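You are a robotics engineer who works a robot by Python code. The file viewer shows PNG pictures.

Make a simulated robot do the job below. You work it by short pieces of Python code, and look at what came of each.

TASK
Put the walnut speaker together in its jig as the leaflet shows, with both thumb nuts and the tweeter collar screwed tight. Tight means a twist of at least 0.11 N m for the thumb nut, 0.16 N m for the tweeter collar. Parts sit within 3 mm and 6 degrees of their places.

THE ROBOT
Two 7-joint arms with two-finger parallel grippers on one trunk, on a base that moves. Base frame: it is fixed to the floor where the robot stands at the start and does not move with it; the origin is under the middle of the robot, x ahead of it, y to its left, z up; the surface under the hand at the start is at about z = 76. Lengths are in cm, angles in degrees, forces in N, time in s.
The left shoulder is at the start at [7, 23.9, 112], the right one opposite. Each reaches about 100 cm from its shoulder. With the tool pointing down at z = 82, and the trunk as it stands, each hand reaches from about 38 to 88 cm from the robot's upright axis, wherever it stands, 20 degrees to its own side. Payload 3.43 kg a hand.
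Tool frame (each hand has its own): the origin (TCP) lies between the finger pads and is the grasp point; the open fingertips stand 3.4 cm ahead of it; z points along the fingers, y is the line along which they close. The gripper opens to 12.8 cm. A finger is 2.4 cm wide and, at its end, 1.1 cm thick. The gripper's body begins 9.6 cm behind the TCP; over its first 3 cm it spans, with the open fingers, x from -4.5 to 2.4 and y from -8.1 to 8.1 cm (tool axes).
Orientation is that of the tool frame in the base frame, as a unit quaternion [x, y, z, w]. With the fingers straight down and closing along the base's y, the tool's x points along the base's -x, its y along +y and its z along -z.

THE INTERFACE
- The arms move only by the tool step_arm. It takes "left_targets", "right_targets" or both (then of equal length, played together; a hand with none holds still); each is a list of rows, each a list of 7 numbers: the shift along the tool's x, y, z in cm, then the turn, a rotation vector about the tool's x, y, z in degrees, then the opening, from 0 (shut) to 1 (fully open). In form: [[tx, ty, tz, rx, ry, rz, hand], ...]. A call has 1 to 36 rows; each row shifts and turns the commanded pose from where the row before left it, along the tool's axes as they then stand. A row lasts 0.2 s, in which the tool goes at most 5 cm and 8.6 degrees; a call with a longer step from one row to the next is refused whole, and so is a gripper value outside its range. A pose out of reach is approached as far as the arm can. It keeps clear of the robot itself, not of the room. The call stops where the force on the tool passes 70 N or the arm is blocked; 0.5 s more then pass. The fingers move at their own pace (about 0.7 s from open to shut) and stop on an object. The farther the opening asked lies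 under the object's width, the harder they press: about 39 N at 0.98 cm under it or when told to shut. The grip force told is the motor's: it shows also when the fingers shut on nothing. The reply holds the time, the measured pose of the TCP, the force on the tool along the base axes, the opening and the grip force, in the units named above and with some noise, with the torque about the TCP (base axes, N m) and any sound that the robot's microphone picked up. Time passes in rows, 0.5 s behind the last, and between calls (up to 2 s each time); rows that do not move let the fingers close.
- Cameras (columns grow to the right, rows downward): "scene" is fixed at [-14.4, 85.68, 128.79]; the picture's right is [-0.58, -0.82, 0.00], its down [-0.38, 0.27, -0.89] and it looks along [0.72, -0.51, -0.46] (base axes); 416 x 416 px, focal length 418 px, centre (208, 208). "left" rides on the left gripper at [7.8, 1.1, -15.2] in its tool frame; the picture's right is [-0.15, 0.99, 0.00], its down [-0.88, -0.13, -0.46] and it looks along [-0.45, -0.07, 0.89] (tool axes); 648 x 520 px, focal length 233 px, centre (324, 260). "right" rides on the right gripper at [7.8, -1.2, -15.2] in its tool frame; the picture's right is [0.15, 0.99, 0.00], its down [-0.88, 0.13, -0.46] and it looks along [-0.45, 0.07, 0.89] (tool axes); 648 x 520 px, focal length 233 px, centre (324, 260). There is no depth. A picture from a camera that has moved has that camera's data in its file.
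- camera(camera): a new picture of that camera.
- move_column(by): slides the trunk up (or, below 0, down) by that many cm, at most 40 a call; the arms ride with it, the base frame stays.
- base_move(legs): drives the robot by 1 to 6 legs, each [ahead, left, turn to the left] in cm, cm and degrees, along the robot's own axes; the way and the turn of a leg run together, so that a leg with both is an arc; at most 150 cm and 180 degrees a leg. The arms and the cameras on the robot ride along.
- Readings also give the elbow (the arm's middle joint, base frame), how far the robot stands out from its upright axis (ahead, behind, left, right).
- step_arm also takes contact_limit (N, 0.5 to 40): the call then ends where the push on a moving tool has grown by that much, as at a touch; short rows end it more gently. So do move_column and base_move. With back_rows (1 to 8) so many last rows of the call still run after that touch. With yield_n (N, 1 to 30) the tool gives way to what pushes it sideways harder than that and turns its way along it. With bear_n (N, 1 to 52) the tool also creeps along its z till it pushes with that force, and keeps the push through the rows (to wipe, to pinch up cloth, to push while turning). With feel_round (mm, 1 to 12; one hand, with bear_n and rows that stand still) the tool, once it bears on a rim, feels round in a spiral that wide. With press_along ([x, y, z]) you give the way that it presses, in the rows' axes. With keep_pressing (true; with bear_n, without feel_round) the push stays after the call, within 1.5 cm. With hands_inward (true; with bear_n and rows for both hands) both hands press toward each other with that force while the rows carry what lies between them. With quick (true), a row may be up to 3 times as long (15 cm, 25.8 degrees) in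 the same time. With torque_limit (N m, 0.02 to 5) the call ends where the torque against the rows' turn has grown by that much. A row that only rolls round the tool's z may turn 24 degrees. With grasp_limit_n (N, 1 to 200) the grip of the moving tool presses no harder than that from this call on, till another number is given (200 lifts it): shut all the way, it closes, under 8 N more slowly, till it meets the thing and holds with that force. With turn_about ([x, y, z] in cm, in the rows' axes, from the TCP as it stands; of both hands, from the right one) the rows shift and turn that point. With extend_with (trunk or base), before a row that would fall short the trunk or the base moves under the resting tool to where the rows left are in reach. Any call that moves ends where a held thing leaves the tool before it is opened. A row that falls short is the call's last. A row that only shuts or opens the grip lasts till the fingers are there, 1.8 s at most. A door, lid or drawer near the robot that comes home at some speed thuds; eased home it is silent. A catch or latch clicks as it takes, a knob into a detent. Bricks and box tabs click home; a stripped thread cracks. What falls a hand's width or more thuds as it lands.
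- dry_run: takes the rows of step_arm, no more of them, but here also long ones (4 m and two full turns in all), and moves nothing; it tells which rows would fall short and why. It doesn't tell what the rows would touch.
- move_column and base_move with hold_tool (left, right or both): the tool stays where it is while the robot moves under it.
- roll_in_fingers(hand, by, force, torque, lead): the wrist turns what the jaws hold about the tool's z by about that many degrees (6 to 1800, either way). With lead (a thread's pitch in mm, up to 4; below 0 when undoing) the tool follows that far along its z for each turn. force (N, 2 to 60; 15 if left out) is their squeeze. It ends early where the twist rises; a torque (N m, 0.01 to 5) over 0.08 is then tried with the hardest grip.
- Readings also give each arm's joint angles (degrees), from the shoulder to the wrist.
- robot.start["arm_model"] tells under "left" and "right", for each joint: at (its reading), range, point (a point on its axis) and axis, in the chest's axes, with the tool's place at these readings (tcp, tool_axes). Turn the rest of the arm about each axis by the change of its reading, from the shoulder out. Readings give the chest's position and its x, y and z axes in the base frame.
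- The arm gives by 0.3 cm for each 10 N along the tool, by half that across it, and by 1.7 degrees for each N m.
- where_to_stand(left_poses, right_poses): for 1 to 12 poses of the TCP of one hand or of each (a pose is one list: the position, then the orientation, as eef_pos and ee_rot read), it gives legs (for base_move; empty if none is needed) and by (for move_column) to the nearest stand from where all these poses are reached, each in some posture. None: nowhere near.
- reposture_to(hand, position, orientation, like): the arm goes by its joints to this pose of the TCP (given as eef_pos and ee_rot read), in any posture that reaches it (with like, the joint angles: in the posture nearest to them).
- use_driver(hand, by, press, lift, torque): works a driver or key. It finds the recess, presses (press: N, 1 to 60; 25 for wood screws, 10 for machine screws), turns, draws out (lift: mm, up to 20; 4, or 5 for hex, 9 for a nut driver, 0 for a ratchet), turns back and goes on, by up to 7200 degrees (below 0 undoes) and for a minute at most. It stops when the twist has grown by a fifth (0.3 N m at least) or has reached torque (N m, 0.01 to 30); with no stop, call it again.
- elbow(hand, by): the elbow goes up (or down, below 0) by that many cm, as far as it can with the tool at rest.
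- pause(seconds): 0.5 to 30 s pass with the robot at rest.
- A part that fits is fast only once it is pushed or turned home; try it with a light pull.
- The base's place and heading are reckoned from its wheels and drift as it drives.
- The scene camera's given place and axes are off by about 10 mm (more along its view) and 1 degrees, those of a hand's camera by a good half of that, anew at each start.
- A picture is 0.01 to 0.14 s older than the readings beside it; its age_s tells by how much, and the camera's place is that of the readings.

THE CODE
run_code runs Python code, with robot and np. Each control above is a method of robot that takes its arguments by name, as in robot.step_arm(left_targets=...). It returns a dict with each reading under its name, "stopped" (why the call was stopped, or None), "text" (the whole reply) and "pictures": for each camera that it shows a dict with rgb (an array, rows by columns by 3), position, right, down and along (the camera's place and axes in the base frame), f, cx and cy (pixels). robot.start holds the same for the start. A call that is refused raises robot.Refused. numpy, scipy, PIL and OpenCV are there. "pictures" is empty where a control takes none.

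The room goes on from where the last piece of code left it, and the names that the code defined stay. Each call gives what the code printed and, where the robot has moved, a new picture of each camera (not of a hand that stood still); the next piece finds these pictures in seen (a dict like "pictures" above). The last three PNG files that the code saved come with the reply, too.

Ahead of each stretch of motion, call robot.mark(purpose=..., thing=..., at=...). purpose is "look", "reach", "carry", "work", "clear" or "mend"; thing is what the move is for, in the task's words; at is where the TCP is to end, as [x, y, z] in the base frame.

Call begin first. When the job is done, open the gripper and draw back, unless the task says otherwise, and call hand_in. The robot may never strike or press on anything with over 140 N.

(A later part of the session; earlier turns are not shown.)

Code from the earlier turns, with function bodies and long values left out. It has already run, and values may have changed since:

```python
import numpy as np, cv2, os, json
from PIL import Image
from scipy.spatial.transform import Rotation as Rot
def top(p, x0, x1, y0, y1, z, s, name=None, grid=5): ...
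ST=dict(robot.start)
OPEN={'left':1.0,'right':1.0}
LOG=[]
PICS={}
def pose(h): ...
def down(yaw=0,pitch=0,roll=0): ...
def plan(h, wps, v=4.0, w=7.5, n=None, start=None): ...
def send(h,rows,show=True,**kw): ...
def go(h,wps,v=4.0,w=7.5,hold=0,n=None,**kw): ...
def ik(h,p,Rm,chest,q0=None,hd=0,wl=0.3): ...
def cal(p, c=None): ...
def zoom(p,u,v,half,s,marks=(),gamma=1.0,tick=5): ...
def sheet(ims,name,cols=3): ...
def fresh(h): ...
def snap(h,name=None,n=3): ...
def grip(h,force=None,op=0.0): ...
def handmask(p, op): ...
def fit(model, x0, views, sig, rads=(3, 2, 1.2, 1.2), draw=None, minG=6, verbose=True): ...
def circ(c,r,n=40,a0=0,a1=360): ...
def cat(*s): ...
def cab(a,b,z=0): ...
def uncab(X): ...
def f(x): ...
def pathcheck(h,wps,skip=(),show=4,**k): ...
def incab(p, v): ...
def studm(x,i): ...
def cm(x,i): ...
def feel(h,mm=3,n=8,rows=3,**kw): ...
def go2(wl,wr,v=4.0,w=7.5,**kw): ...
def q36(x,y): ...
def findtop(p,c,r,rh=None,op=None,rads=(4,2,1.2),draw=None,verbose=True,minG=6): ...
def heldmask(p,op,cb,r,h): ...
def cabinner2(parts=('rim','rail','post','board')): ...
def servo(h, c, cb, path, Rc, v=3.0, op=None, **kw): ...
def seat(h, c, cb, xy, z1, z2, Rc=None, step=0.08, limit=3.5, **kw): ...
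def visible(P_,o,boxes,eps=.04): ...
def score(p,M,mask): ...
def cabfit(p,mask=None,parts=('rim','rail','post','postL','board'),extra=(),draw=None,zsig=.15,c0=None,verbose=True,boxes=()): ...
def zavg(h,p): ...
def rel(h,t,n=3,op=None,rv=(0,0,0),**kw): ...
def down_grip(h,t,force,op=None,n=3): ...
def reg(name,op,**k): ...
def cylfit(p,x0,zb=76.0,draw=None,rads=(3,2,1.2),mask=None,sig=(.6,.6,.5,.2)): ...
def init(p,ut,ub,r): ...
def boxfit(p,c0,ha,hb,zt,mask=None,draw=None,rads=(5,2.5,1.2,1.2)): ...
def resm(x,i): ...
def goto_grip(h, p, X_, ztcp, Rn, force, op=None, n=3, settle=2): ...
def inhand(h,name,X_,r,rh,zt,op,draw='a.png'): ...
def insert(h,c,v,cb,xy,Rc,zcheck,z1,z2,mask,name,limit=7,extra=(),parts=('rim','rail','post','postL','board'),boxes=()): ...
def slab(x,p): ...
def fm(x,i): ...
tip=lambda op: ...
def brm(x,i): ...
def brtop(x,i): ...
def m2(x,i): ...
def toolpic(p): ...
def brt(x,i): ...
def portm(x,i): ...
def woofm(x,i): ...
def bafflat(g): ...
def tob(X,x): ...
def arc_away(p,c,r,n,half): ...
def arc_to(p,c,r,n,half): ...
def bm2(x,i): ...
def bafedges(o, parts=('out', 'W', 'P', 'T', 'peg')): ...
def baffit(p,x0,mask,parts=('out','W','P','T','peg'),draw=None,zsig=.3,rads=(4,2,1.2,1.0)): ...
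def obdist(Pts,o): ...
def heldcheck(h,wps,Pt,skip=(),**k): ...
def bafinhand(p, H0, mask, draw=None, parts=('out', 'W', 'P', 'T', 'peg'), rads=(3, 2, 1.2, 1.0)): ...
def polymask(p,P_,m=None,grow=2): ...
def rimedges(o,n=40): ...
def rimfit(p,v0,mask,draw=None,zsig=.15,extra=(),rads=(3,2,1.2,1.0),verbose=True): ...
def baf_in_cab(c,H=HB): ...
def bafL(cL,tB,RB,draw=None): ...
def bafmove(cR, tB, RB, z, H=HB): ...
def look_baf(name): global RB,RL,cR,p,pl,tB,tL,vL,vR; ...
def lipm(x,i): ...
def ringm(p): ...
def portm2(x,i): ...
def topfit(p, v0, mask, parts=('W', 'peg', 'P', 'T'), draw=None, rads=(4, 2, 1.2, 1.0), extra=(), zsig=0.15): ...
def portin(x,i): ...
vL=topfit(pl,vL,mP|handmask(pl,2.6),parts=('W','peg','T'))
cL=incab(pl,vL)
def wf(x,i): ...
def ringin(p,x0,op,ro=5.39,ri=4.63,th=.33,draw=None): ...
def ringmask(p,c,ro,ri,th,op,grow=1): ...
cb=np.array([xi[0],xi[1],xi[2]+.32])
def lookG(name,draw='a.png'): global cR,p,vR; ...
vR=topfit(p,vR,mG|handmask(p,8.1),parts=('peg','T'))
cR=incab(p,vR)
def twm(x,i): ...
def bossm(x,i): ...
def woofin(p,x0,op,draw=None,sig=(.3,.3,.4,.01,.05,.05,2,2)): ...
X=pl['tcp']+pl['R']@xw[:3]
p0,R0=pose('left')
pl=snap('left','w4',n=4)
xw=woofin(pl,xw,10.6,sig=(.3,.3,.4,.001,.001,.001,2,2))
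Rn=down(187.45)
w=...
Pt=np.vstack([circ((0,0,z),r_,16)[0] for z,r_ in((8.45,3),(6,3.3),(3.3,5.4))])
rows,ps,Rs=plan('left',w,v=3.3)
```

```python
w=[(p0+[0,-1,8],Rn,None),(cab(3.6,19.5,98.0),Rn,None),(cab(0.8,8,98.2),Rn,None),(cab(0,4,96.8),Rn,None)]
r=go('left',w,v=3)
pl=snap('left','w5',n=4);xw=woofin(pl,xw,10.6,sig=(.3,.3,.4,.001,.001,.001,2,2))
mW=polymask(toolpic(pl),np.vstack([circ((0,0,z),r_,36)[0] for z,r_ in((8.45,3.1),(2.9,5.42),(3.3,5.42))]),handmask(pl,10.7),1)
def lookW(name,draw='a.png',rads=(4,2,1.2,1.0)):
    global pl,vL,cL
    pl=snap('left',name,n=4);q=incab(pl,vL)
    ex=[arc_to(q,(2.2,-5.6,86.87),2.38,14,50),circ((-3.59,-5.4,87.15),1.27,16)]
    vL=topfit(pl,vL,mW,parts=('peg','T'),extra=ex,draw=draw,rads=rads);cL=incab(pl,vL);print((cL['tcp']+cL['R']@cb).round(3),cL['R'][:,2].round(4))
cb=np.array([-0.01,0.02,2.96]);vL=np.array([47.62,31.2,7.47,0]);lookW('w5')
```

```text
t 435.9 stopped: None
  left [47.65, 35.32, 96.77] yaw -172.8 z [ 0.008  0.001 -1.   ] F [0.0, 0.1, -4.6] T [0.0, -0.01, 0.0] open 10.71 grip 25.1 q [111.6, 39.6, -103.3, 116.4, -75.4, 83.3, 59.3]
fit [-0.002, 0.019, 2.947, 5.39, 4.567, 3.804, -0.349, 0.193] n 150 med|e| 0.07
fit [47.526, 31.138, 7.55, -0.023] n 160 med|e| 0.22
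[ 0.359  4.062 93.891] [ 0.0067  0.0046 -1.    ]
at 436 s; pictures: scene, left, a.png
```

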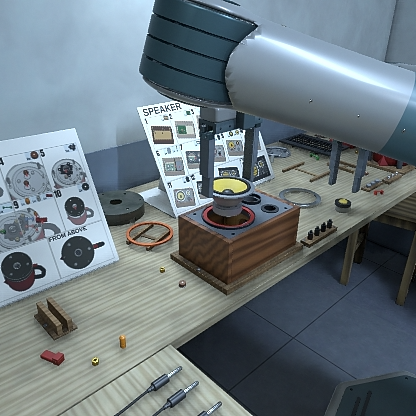

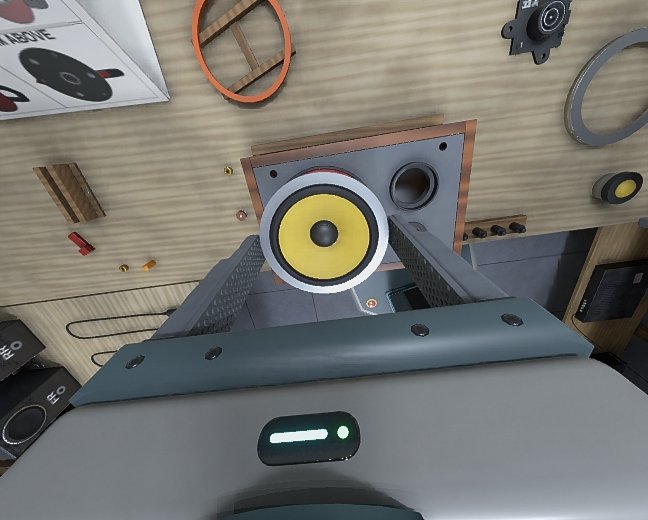

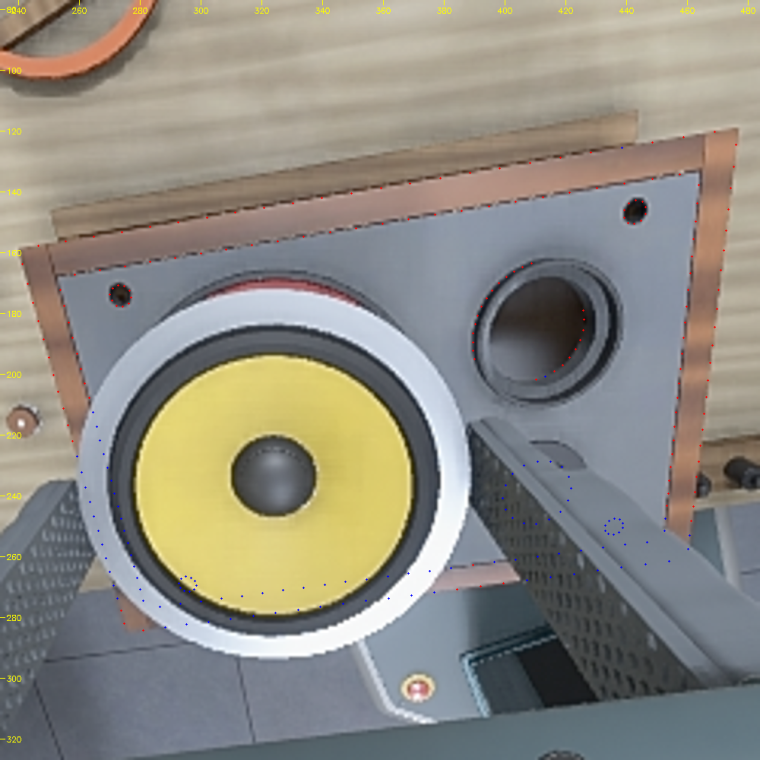

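```python
Rc=down(180)
r=seat('left',cL,cb,(0,4),89.5,89.1,Rc=Rc,step=.2,limit=4)
lookW('w6')
```

```text
t 438.5 stopped: None
  left [47.13, 35.15, 92.12] yaw -172.1 z [-0.002 -0.006 -1.   ] F [0.3, 0.0, -5.8] T [0.03, -0.01, -0.01] open 10.71 grip 24.7 q [107.4, 39.9, -105.7, 118.3, -80.2, 79.7, 61.4]
fit [47.699, 31.193, 7.523, 0.041] n 196 med|e| 0.28
[-0.128  3.988 89.138] [-0.001  -0.0047 -1.    ]
at 439 s; pictures: scene, left, a.png
```

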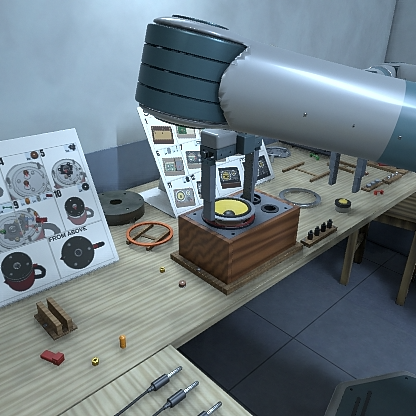

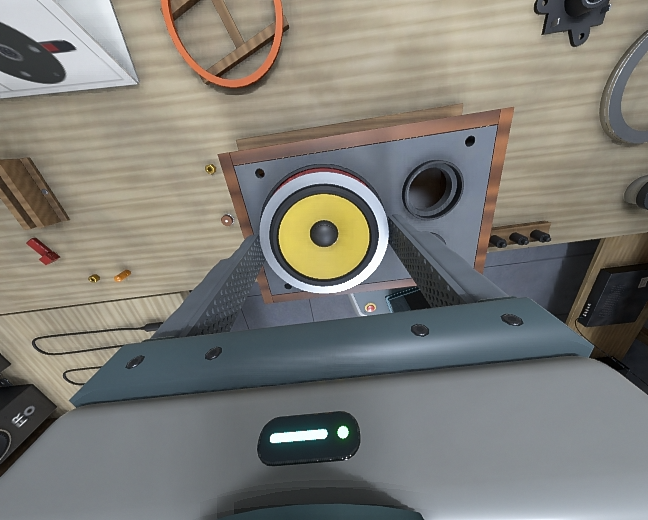

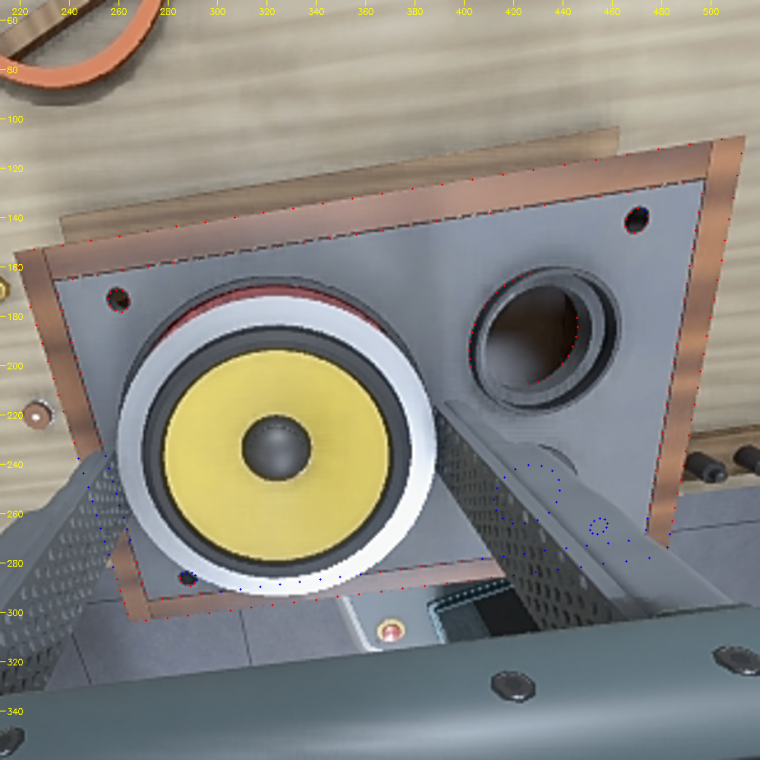

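```python
r=seat('left',cL,cb,(-0.03,4),88.3,87.5,Rc=cL['R'],step=.08,limit=3)
lookW('w7',rads=(3,1.5,1.0));top(cL,-7,7,-3,11,87.6,70,'b.png',grid=1)
```

```text
t 440.8 stopped: stopped in row 9 (left hand): the force on the tool changed by as much as was asked; the commanded pose now lies on the row's line, as far along as the tool got
  left [47.12, 35.19, 90.99] yaw -172.2 z [-0.002 -0.002 -1.   ] F [0.5, -0.1, -1.9] T [0.1, -0.03, 0.02] open 10.71 grip 24.3 q [106.3, 39.8, -106.1, 118.4, -81.6, 79.2, 61.7]
fit [47.628, 31.194, 7.577, 0.08] n 205 med|e| 0.29
[-5.9000e-02  3.9990e+00  8.8007e+01] [-6.0e-04 -2.6e-03 -1.0e+00]
at 441 s; pictures: scene, left, a.png, b.png
```

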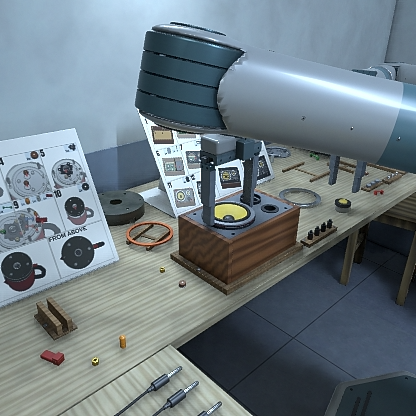

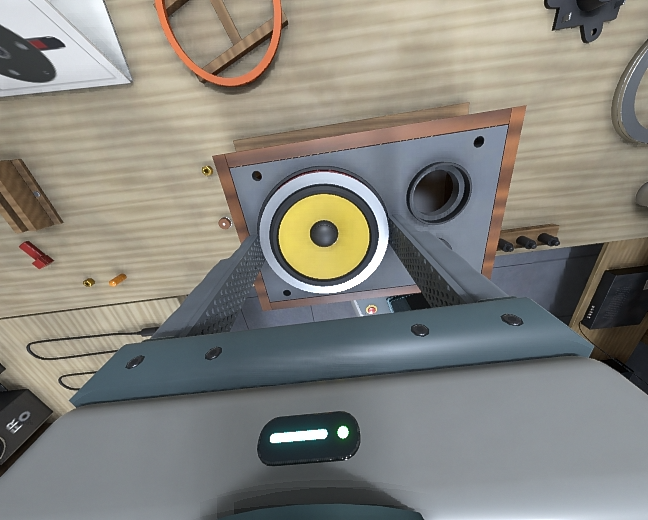

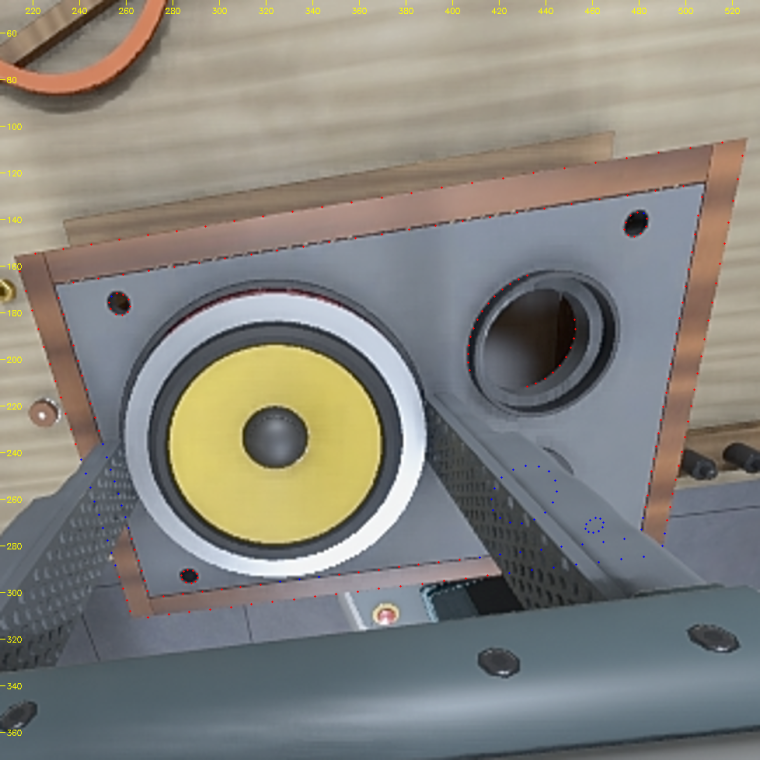

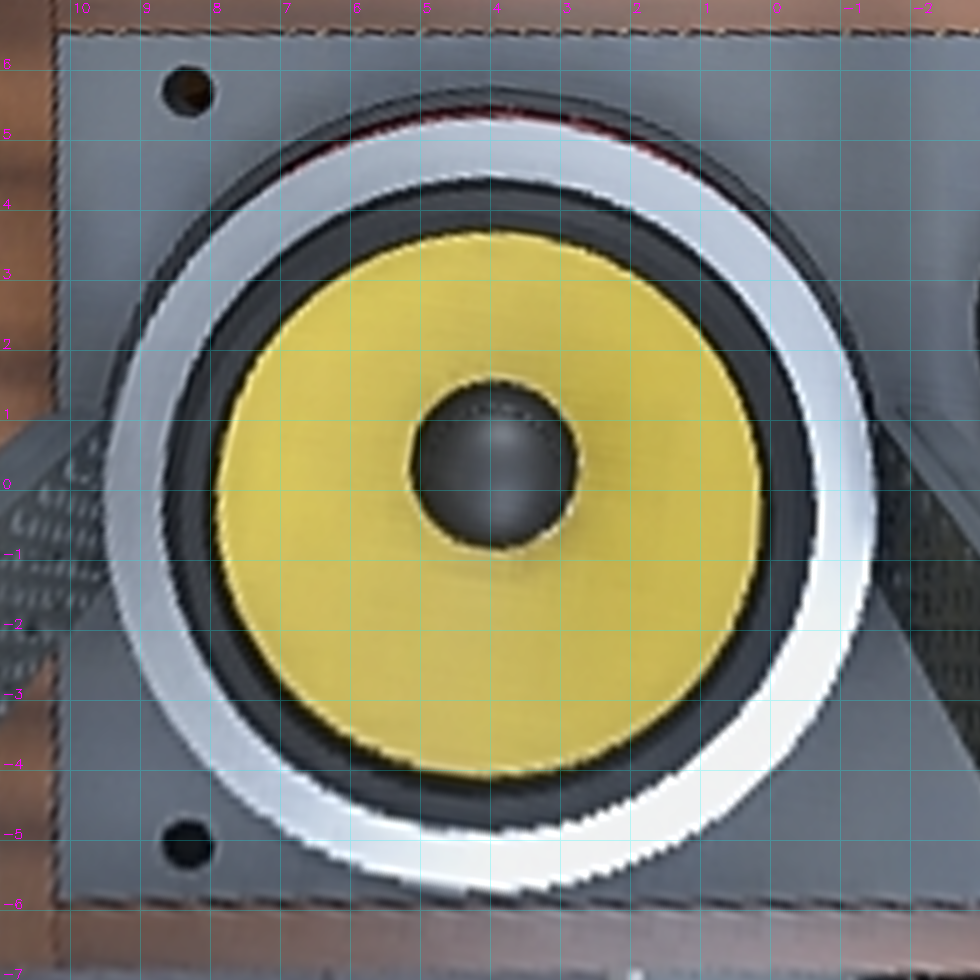

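```python
d_=cL['R'].T@np.array([0.06,0,0.04])
r=send('left',[[*map(float,d_),0,0,0,0.0],[0,0,0,0,0,0,0.0]])
lookW('w8',rads=(3,1.5,1.0));e=(cL['tcp']+cL['R']@cb)[:2]-[0,4]
if np.linalg.norm(e)<0.055:
    o=11.3/12.8
    r=send('left',[[0,0,0,0,0,0,o]]*3);print([l for l in r['text'].split('\n') if 'heard' in l])
    lookW('w9',rads=(3,1.5,1.0));xw2=woofin(pl,[0,0,3.45,5.39,4.566,3.804,0,0],11.3,draw='b.png',sig=(.3,.3,.4,.001,.001,.001,3,3));print(cL['tcp']+cL['R']@xw2[:3])
```

```text
t 441.4 stopped: None
  left [47.37, 35.3, 91.03] yaw -172.1 z [-0.004 -0.002 -1.   ] F [-1.4, 0.3, -4.0] T [0.05, -0.02, 0.0] open 10.71 grip 24.6 q [106.2, 39.7, -106.1, 118.1, -81.5, 79.2, 61.6]
fit [47.578, 31.215, 7.649, 0.072] n 207 med|e| 0.28
[1.5000e-02 4.0150e+00 8.8006e+01] [-0.0031 -0.0029 -1.    ]
t 442.3 stopped: None
  left [47.35, 35.28, 91.05] yaw -172.1 z [-0.004 -0.002 -1.   ] F [-0.1, -0.1, 0.2] T [0.0, 0.0, 0.01] open 11.3 grip 0.1 q [106.2, 39.6, -106.0, 118.0, -81.4, 79.2, 61.6]
[]
fit [47.531, 31.206, 7.541, -0.009] n 208 med|e| 0.28
[7.4000e-02 3.9400e+00 8.8027e+01] [-0.0031 -0.0027 -1.    ]
fit [-0.035, -0.049, 3.369, 5.39, 4.566, 3.804, -0.112, 0.174] n 155 med|e| 0.07
[4.64378516e-02 4.00735113e+00 8.76179704e+01]
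at 442 s; pictures: scene, left, a.png, b.png
```

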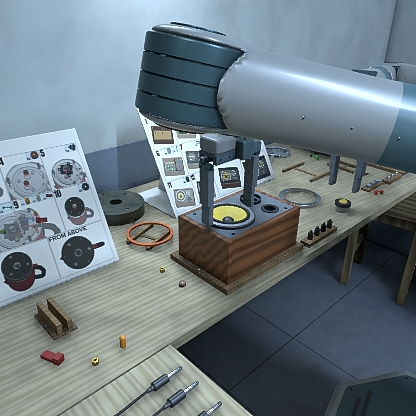

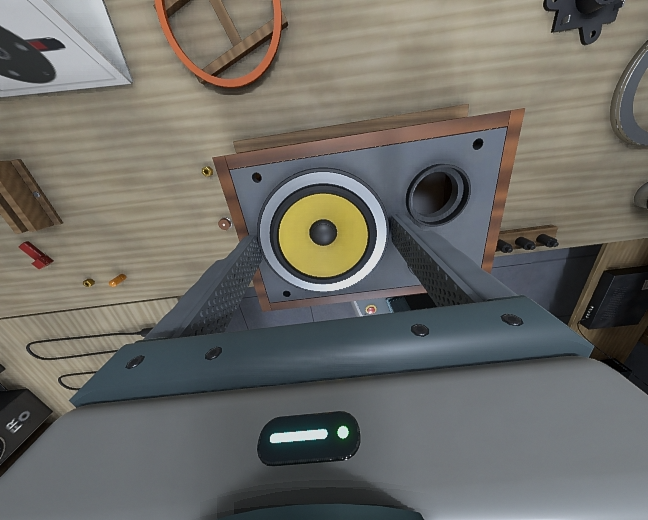

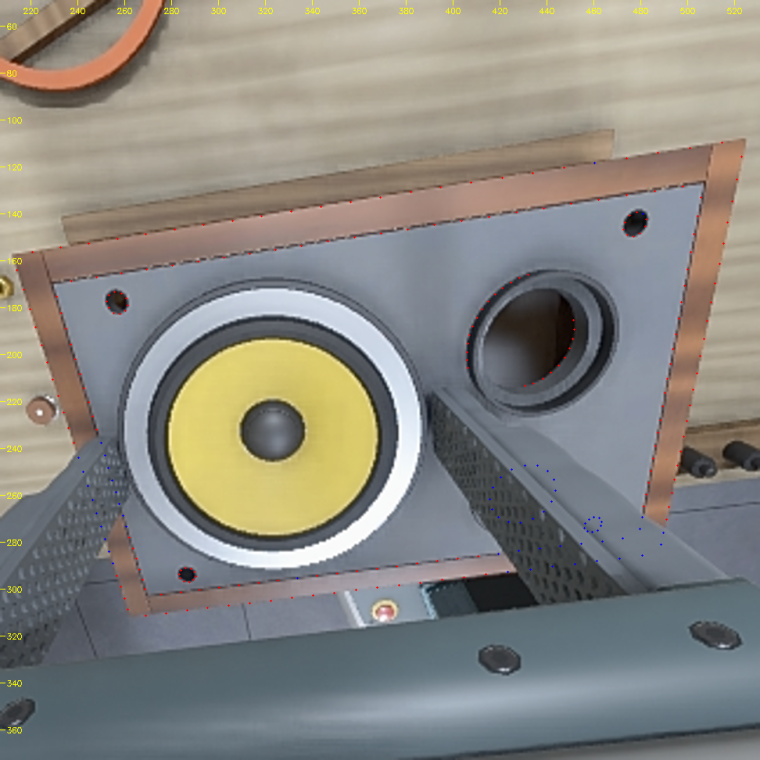

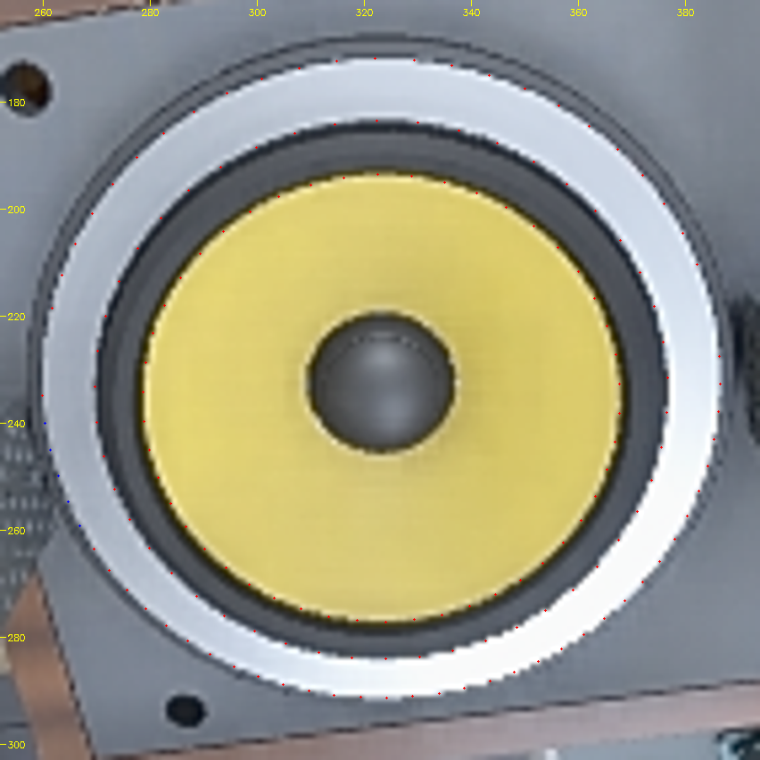

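```python
robot.mark(purpose='clear',thing='woofer',at=[41.0,57.0,96.0])
p0,R0=fresh('left')
w=[(p0+[0,0.2,3.0],R0,None),([44,46,96],down(187.5),7),([41,57,96],down(187.5),3.0)]
r=go('left',w,v=4)
p=snap('right','t1',n=4)
Xt,t=findtop(p,[48.5,-6.95,78.6],2.14,None,5.8,draw='a.png');print(Xt,t,p['tcp'])
for Rn in(down(-82.5),down(-82.5,roll=4),down(-82.5,roll=-4)):
    rows,_,_=plan('right',[([Xt[0],Xt[1],81.6],Rn,5.4)],v=1.5);print(Rn[:,2].round(2),robot.dry_run(right_targets=rows)['text'])
print(ST['chest position'],ST['right_joint angles'])
```

```text
t 444.7 stopped: None
  left [41.22, 57.16, 96.11] yaw -172.8 z [ 0.006 -0.004 -1.   ] F [0.2, -0.1, -0.1] T [0.0, -0.03, -0.02] open 5.62 grip 0.1 q [111.0, 63.4, -105.1, 107.9, -80.0, 90.3, 28.4]
fit [48.559, -7.002] n 28 med|e| 0.16
[48.55947398 -7.00158206 78.6       ] [-0.77091847 -0.25408526  7.83418933] [48.7269272  -6.2104399  86.43450385]
[ 0.  0. -1.] every row is in reach
[ 0.07  0.01 -1.  ] right hand would fall short: row 2, 3, 5 (row 2: joint 4 at its end (1 is at the shoulder); short by 1.0 cm and 1.0 degrees; the last pose is in reach with the trunk moved by 5.0 cm; with extend_with the robot looks for a place from which the rows are in reach)
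[-0.07 -0.01 -1.  ] every row is in reach
[5.6, -0.45, 111.66] [80.1, 50.6, -81.7, 144.2, -93.2, 95.4, 17.3]
at 445 s; pictures: scene, left, a.png
```

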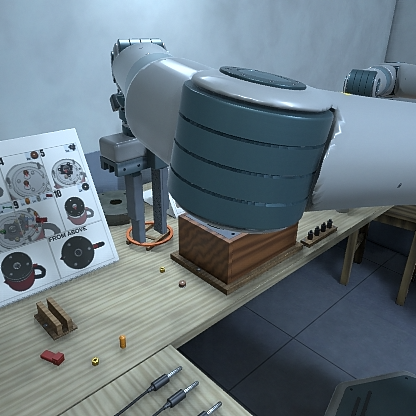

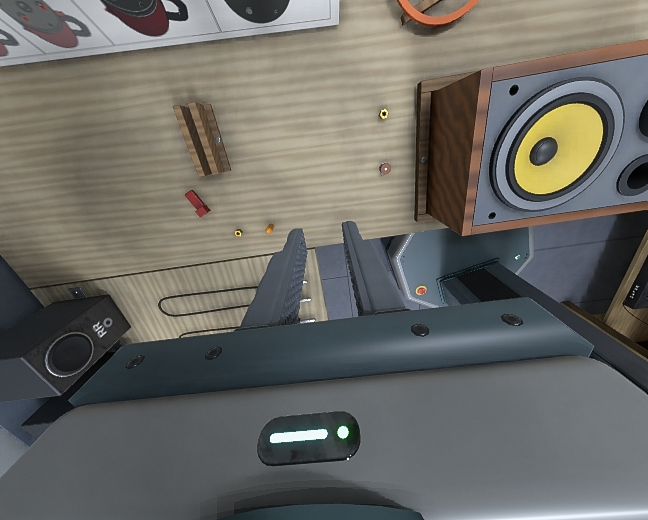

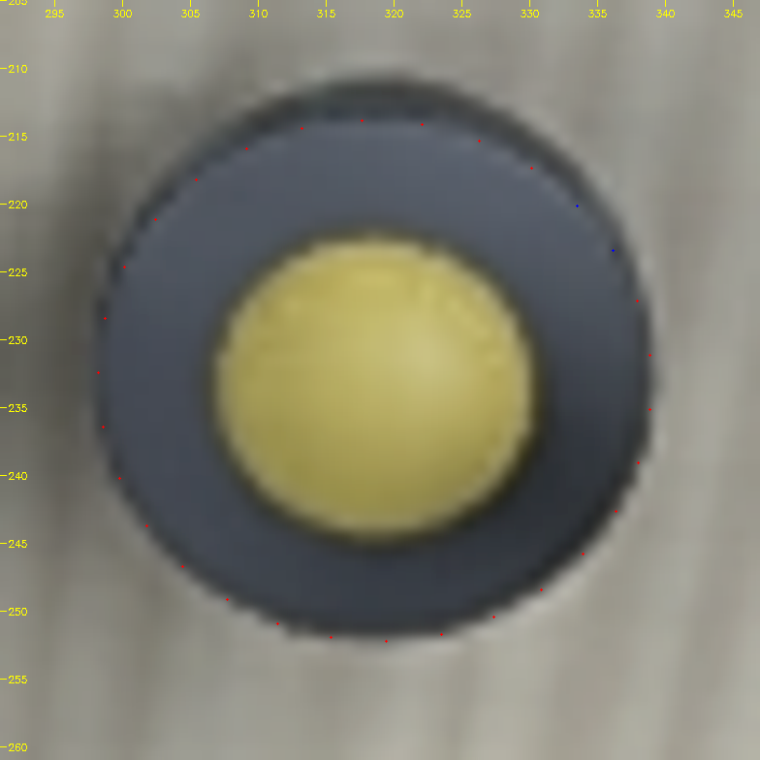

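```python
robot.mark(purpose='reach',thing='tweeter',at=[48.56,-7.0,81.6])
rows,_,_=plan('right',[([Xt[0],Xt[1],81.6+p['tcp'][2]-zavg('right',p)],down(-82.5),5.3)],v=1.5,start=(p['tcp'],p['R']))
r=send('right',rows)
def twin(p,x0,op,draw=None,zsig=.3):
    tp=toolpic(p);q={'position':tp['position']}
    def m(x,i):
        S_=cat(arc_away(q,(0,0,0),2.14,24,88),arc_to(q,(0,0,0),2.14,16,60),arc_to(q,(0,0,.9),2.14,16,60),arc_to(q,(0,0,0),1.21,14,88))
        return S_[0]+x[:3],S_[1]
    return fit(m,x0,[(tp,handmask(p,op))],[.4,.4,zsig],minG=4,rads=(3,2,1.2,.8),draw=draw)
p=snap('right','t2',n=4);x0=(np.array([Xt[0],Xt[1],78.6])-p['tcp'])@p['R'];print(x0);xi=twin(p,x0,5.3,draw='a.png')
```

```text
t 447.5 stopped: None
  right [48.65, -6.84, 81.46] yaw -82.3 z [-0.005 -0.003 -1.   ] F [0.3, 0.9, -0.3] T [0.02, 0.0, -0.01] open 5.58 grip 0.1 q [73.8, 52.1, -84.8, 143.6, -102.0, 93.5, 15.1]
[-0.06590728  0.00567404  2.93922971]
fit [0.093, -0.087, 2.809] n 69 med|e| 0.19
at 447 s; pictures: scene, right, a.png
```

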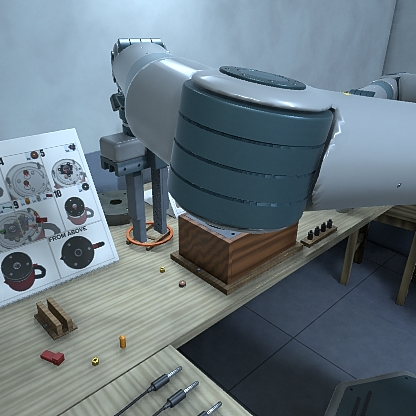

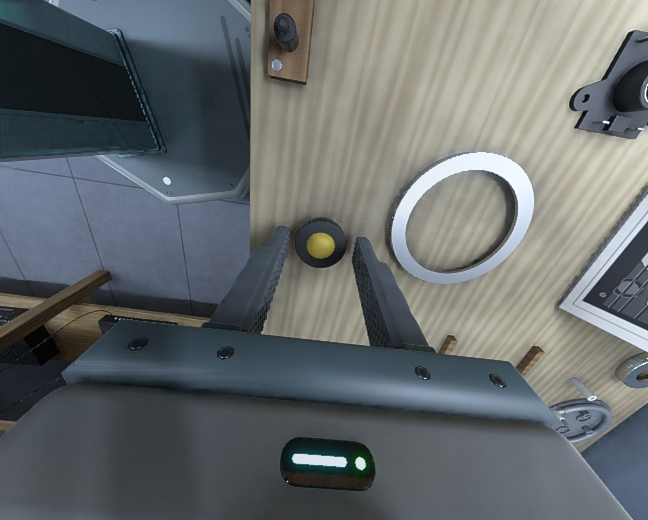

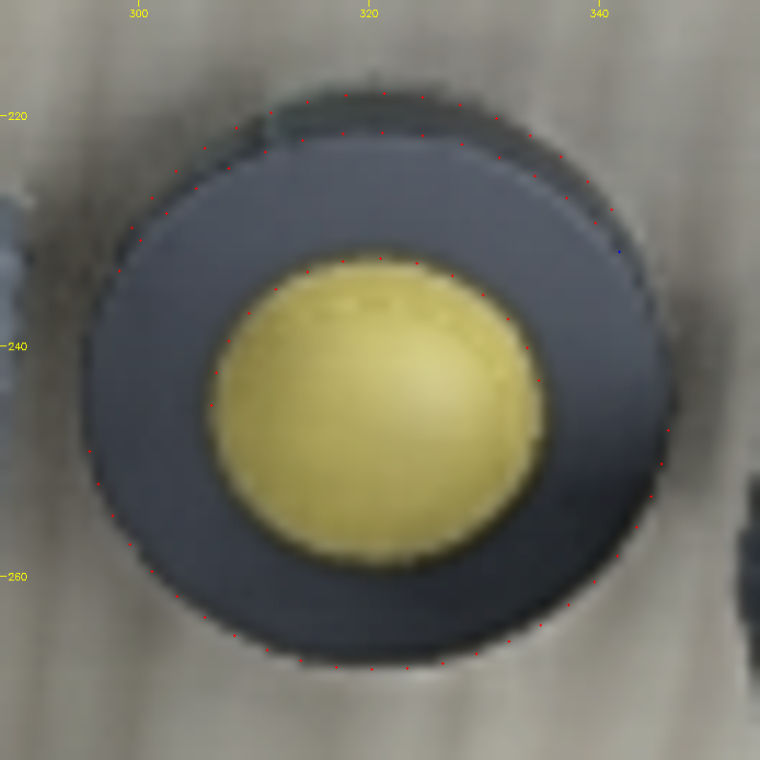

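```python
o=OPEN['right']
r=send('right',[[0.06,-0.08,-0.08,0,0,0,o],[0,0,0,0,0,0,o],[0,0,0,0,0,0,0]],grasp_limit_n=15)
p=snap('right','t3',n=4);xi=twin(p,[0.03,0,2.93],4.2,zsig=.05)
robot.mark(purpose='carry',thing='tweeter',at=cab(2.2,-5.6,90.9).round(1).tolist())
p0,R0=pose('right');Rn=down(-82.55)
w=[(p0+[0.3,0.9,2.5],R0,None),([50.2,2,90],Rn,None),([51,13,95],Rn,None),(cab(2.2,-8,95.0),Rn,None),(cab(2.2,-5.6,94.0),Rn,None)]
Pt=np.vstack([circ((0,0,z),r_,16)[0] for z,r_ in((5.6,1.8),(3.8,2.2))]);heldcheck('right',w,Pt);pathcheck('right',w)
rows,_,_=plan('right',w,v=3.5)
if 'every row' in robot.dry_run(right_targets=rows)['text']:
    r=send('right',rows)
    p=snap('right','t4',n=4);xi=twin(p,xi,4.2,zsig=.05)
    mT=polymask(toolpic(p),np.vstack([circ((0,0,z),r_,36)[0] for z,r_ in((5.6,1.8),(2.9,2.17),(3.85,2.17))]),handmask(p,4.2),1)
    def lookT(name,draw='a.png',rads=(4,2,1.2,1.0)):
        global p,vR,cR
        p=snap('right',name,n=4);q=incab(p,vR)
        ex=[circ((-3.59,-5.4,87.15),1.27,16),circ((0,4,87.58),4.566,40),circ((0,4,87.58),3.804,40)]
        vR=topfit(p,vR,mT,parts=('peg',),extra=ex,draw=draw,rads=rads);cR=incab(p,vR);print((cR['tcp']+cR['R']@cb).round(3),cR['R'][:,2].round(4))
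    cb=np.array([xi[0],xi[1],xi[2]+2.6]);vR=np.array([47.88,31.15,7.42,0]);lookT('t4')
```

```text
t 449.0 stopped: None
  right [48.44, -6.82, 81.68] yaw -82.3 z [-0.003 -0.    -1.   ] F [-0.2, 0.7, 2.0] T [0.01, -0.03, 0.02] open 4.31 grip 13.8 q [73.8, 52.0, -84.6, 143.8, -101.9, 93.5, 15.4]
fit [0.024, 0.016, 2.945] n 58 med|e| 0.16
[('cR', (2.6, 8)), ('cF', (3.0, 10)), ('cN', (7.0, 7)), ('cL', (14.3, 10)), ('ctrl', (14.5, 4))]
11 rows; ik 0 [ 107.    7. -101.   98.  -74.   79.   13.] every row is in reach
    ((4.8, 'fing', 'cR'), 8, [51.0, 22.0, 95.0])
    ((4.9, 'fing', 'cR'), 7, [51.0, 18.0, 95.0])
    ((5.0, 'fing', 'cF'), 10, [51.0, 26.0, 94.0])
    ((5.1, 'fing', 'cR'), 9, [51.0, 25.0, 95.0])
t 452.6 stopped: None
  right [50.47, 26.08, 94.08] yaw -82.1 z [ 0.007 -0.001 -1.   ] F [-0.6, -0.4, -0.6] T [-0.03, -0.01, 0.0] open 4.31 grip 14.2 q [91.7, 6.9, -83.5, 99.8, -87.8, 96.4, 17.5]
fit [-0.009, 0.016, 2.973] n 53 med|e| 0.11
fit [47.876, 31.255, 7.481, 0.077] n 259 med|e| 0.22
[ 1.978 -5.416 88.429] [ 6.4e-03  7.0e-04 -1.0e+00]
at 453 s; pictures: scene, right, a.png
```

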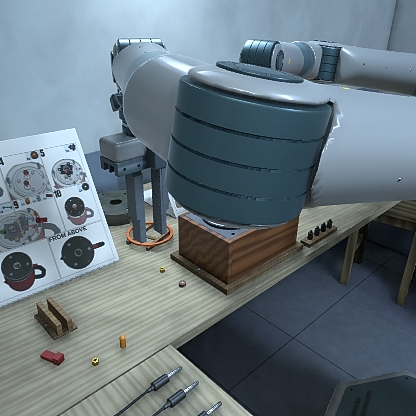

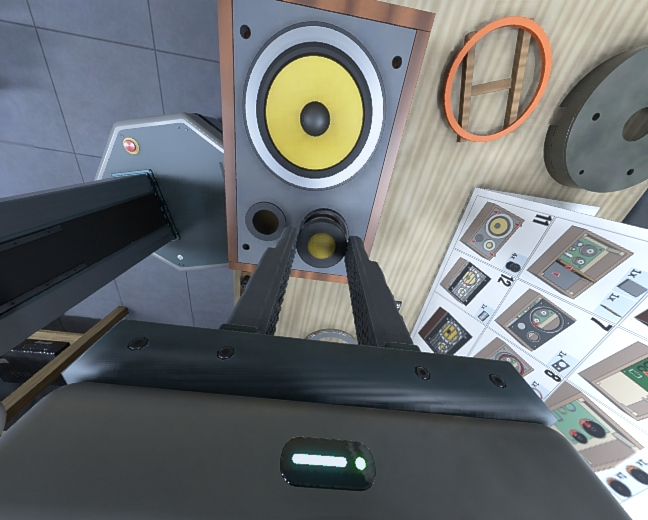

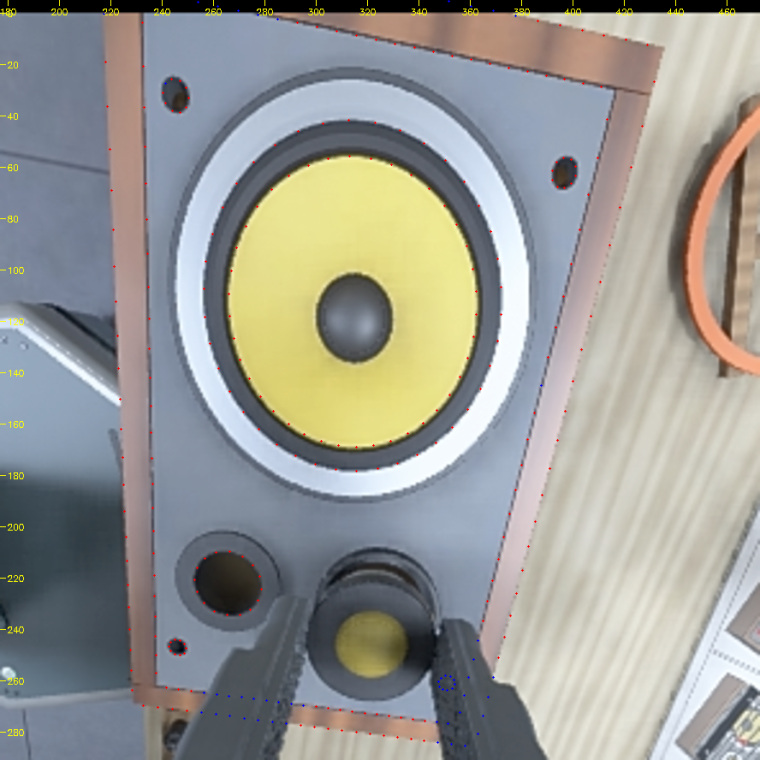

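```python
Rc=down(-90);cb=np.array([0.0,0.016,5.56])
servo('right',cR,cb,[(2.17,-5.57,87.6),(2.17,-5.57,87.35)],Rc,v=0.8)
lookT('t5',rads=(3,1.5,1.0));now=cR['tcp']+cR['R']@cb;xy=now[:2]+(np.array([2.2,-5.6])-now[:2])*.8
r=seat('right',cR,cb,xy,87.15,84.9,Rc=cR['R'],step=.12,limit=3.5)
lookT('t6',rads=(3,1.5,1.0))
```

```text
t 453.5 stopped: None
  right [50.72, 25.92, 93.01] yaw -82.9 z [-0.004 -0.004 -1.   ] F [-0.1, -1.3, -1.1] T [0.0, 0.01, 0.02] open 4.31 grip 14.4 q [90.7, 7.3, -84.0, 99.5, -88.2, 95.9, 17.3]
fit [47.824, 31.053, 7.561, 0.007] n 245 med|e| 0.24
[ 2.159 -5.612 87.35 ] [-0.0066 -0.0035 -1.    ]
t 457.5 stopped: stopped in row 18 (right hand): the force on the tool changed by as much as was asked; the commanded pose now lies on the row's line, as far along as the tool got
  right [50.82, 26.21, 91.24] yaw -82.9 z [-0.004 -0.004 -1.   ] F [0.9, -0.4, -0.5] T [0.0, -0.03, 0.02] open 4.31 grip 14.3 q [89.3, 7.2, -85.1, 99.5, -89.8, 94.9, 17.1]
fit [47.885, 31.177, 7.509, 0.143] n 226 med|e| 0.27
[ 2.203 -5.542 85.6  ] [-4.8e-03 -4.0e-04 -1.0e+00]
at 458 s; pictures: scene, right, a.png
```

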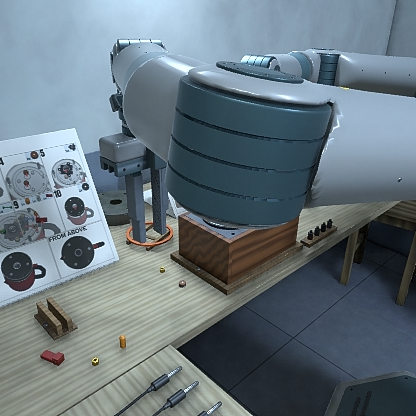

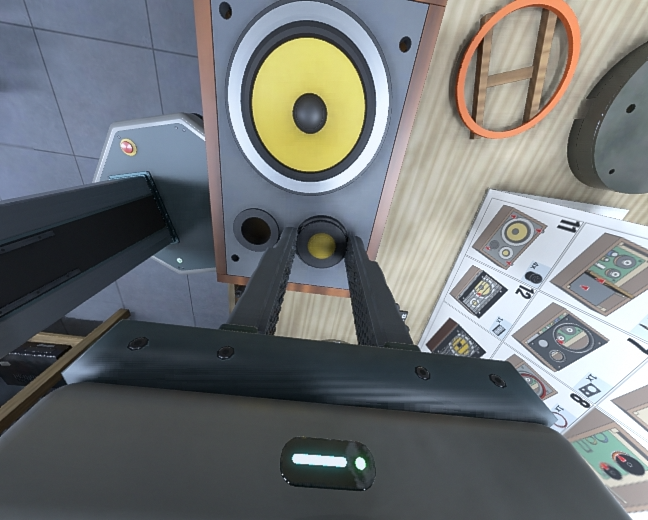

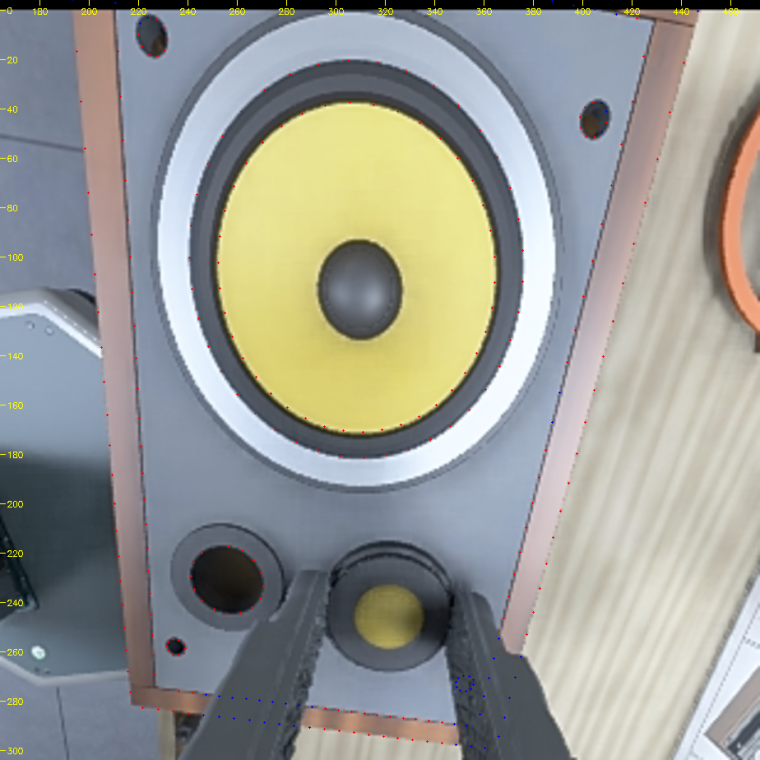

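```python
robot.mark(purpose='clear',thing='tweeter',at=cab(2.2,-5.6,94.0).round(1).tolist())
o=5.0/12.8
r=send('right',[[0,0,0,0,0,0,o]]*3+[[0,0,-.6,0,0,0,o],[0,0,-1.2,0,0,0,o],[0,0,-.8,0,0,0,o]]);print([l for l in r['text'].split('\n') if 'heard' in l])
lookT('t7',rads=(3,1.5,1.0),draw=None)
x=fit(lambda x,i:cat(circ(x,1.21,24)),[2.2,-5.6,87.85],[(cR,handmask(p,5))],[.02,.02,.5],rads=(3,2,1),draw=None)
Image.fromarray(zoom(p,321,232,34,14,gamma=.7)).save('a.png')
VC=[cal(PICS[n]) for n in('ba0','ba3','ba4','ba1')]
sheet([zoom(VC[0],505,151,40,9,tick=10),zoom(VC[1],612,150,50,7,tick=10)[:720,:720] if False else cv2.resize(zoom(VC[1],600,150,48,8,tick=10),(720,720)),cv2.resize(zoom(VC[2],574,149,48,8,tick=10),(720,720)),cv2.resize(zoom(VC[3],597,150,50,8,tick=10),(720,720))],'b.png',2)
for l in LOG:
    if 'rolled' in l.get('text',''): print([s for s in l['text'].split('\n') if 'roll' in s or 'time' in s][:3])
```

```text
t 459.4 stopped: None
  right [50.68, 26.1, 93.89] yaw -82.9 z [-0.004 -0.007 -1.   ] F [1.0, 0.0, 1.3] T [0.0, -0.01, -0.01] open 5.0 grip 0.0 q [91.3, 7.1, -83.5, 99.2, -87.5, 96.4, 17.2]
[]
fit [47.832, 31.216, 7.484, 0.125] n 247 med|e| 0.23
[ 2.126 -5.544 88.188] [-0.0069 -0.0032 -1.    ]
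fit [2.209, -5.615, 87.647] n 24 med|e| 0.16
['fingers rolled: 987.0']
['fingers rolled: 973.0']
at 459 s; pictures: scene, right, a.png, b.png
```

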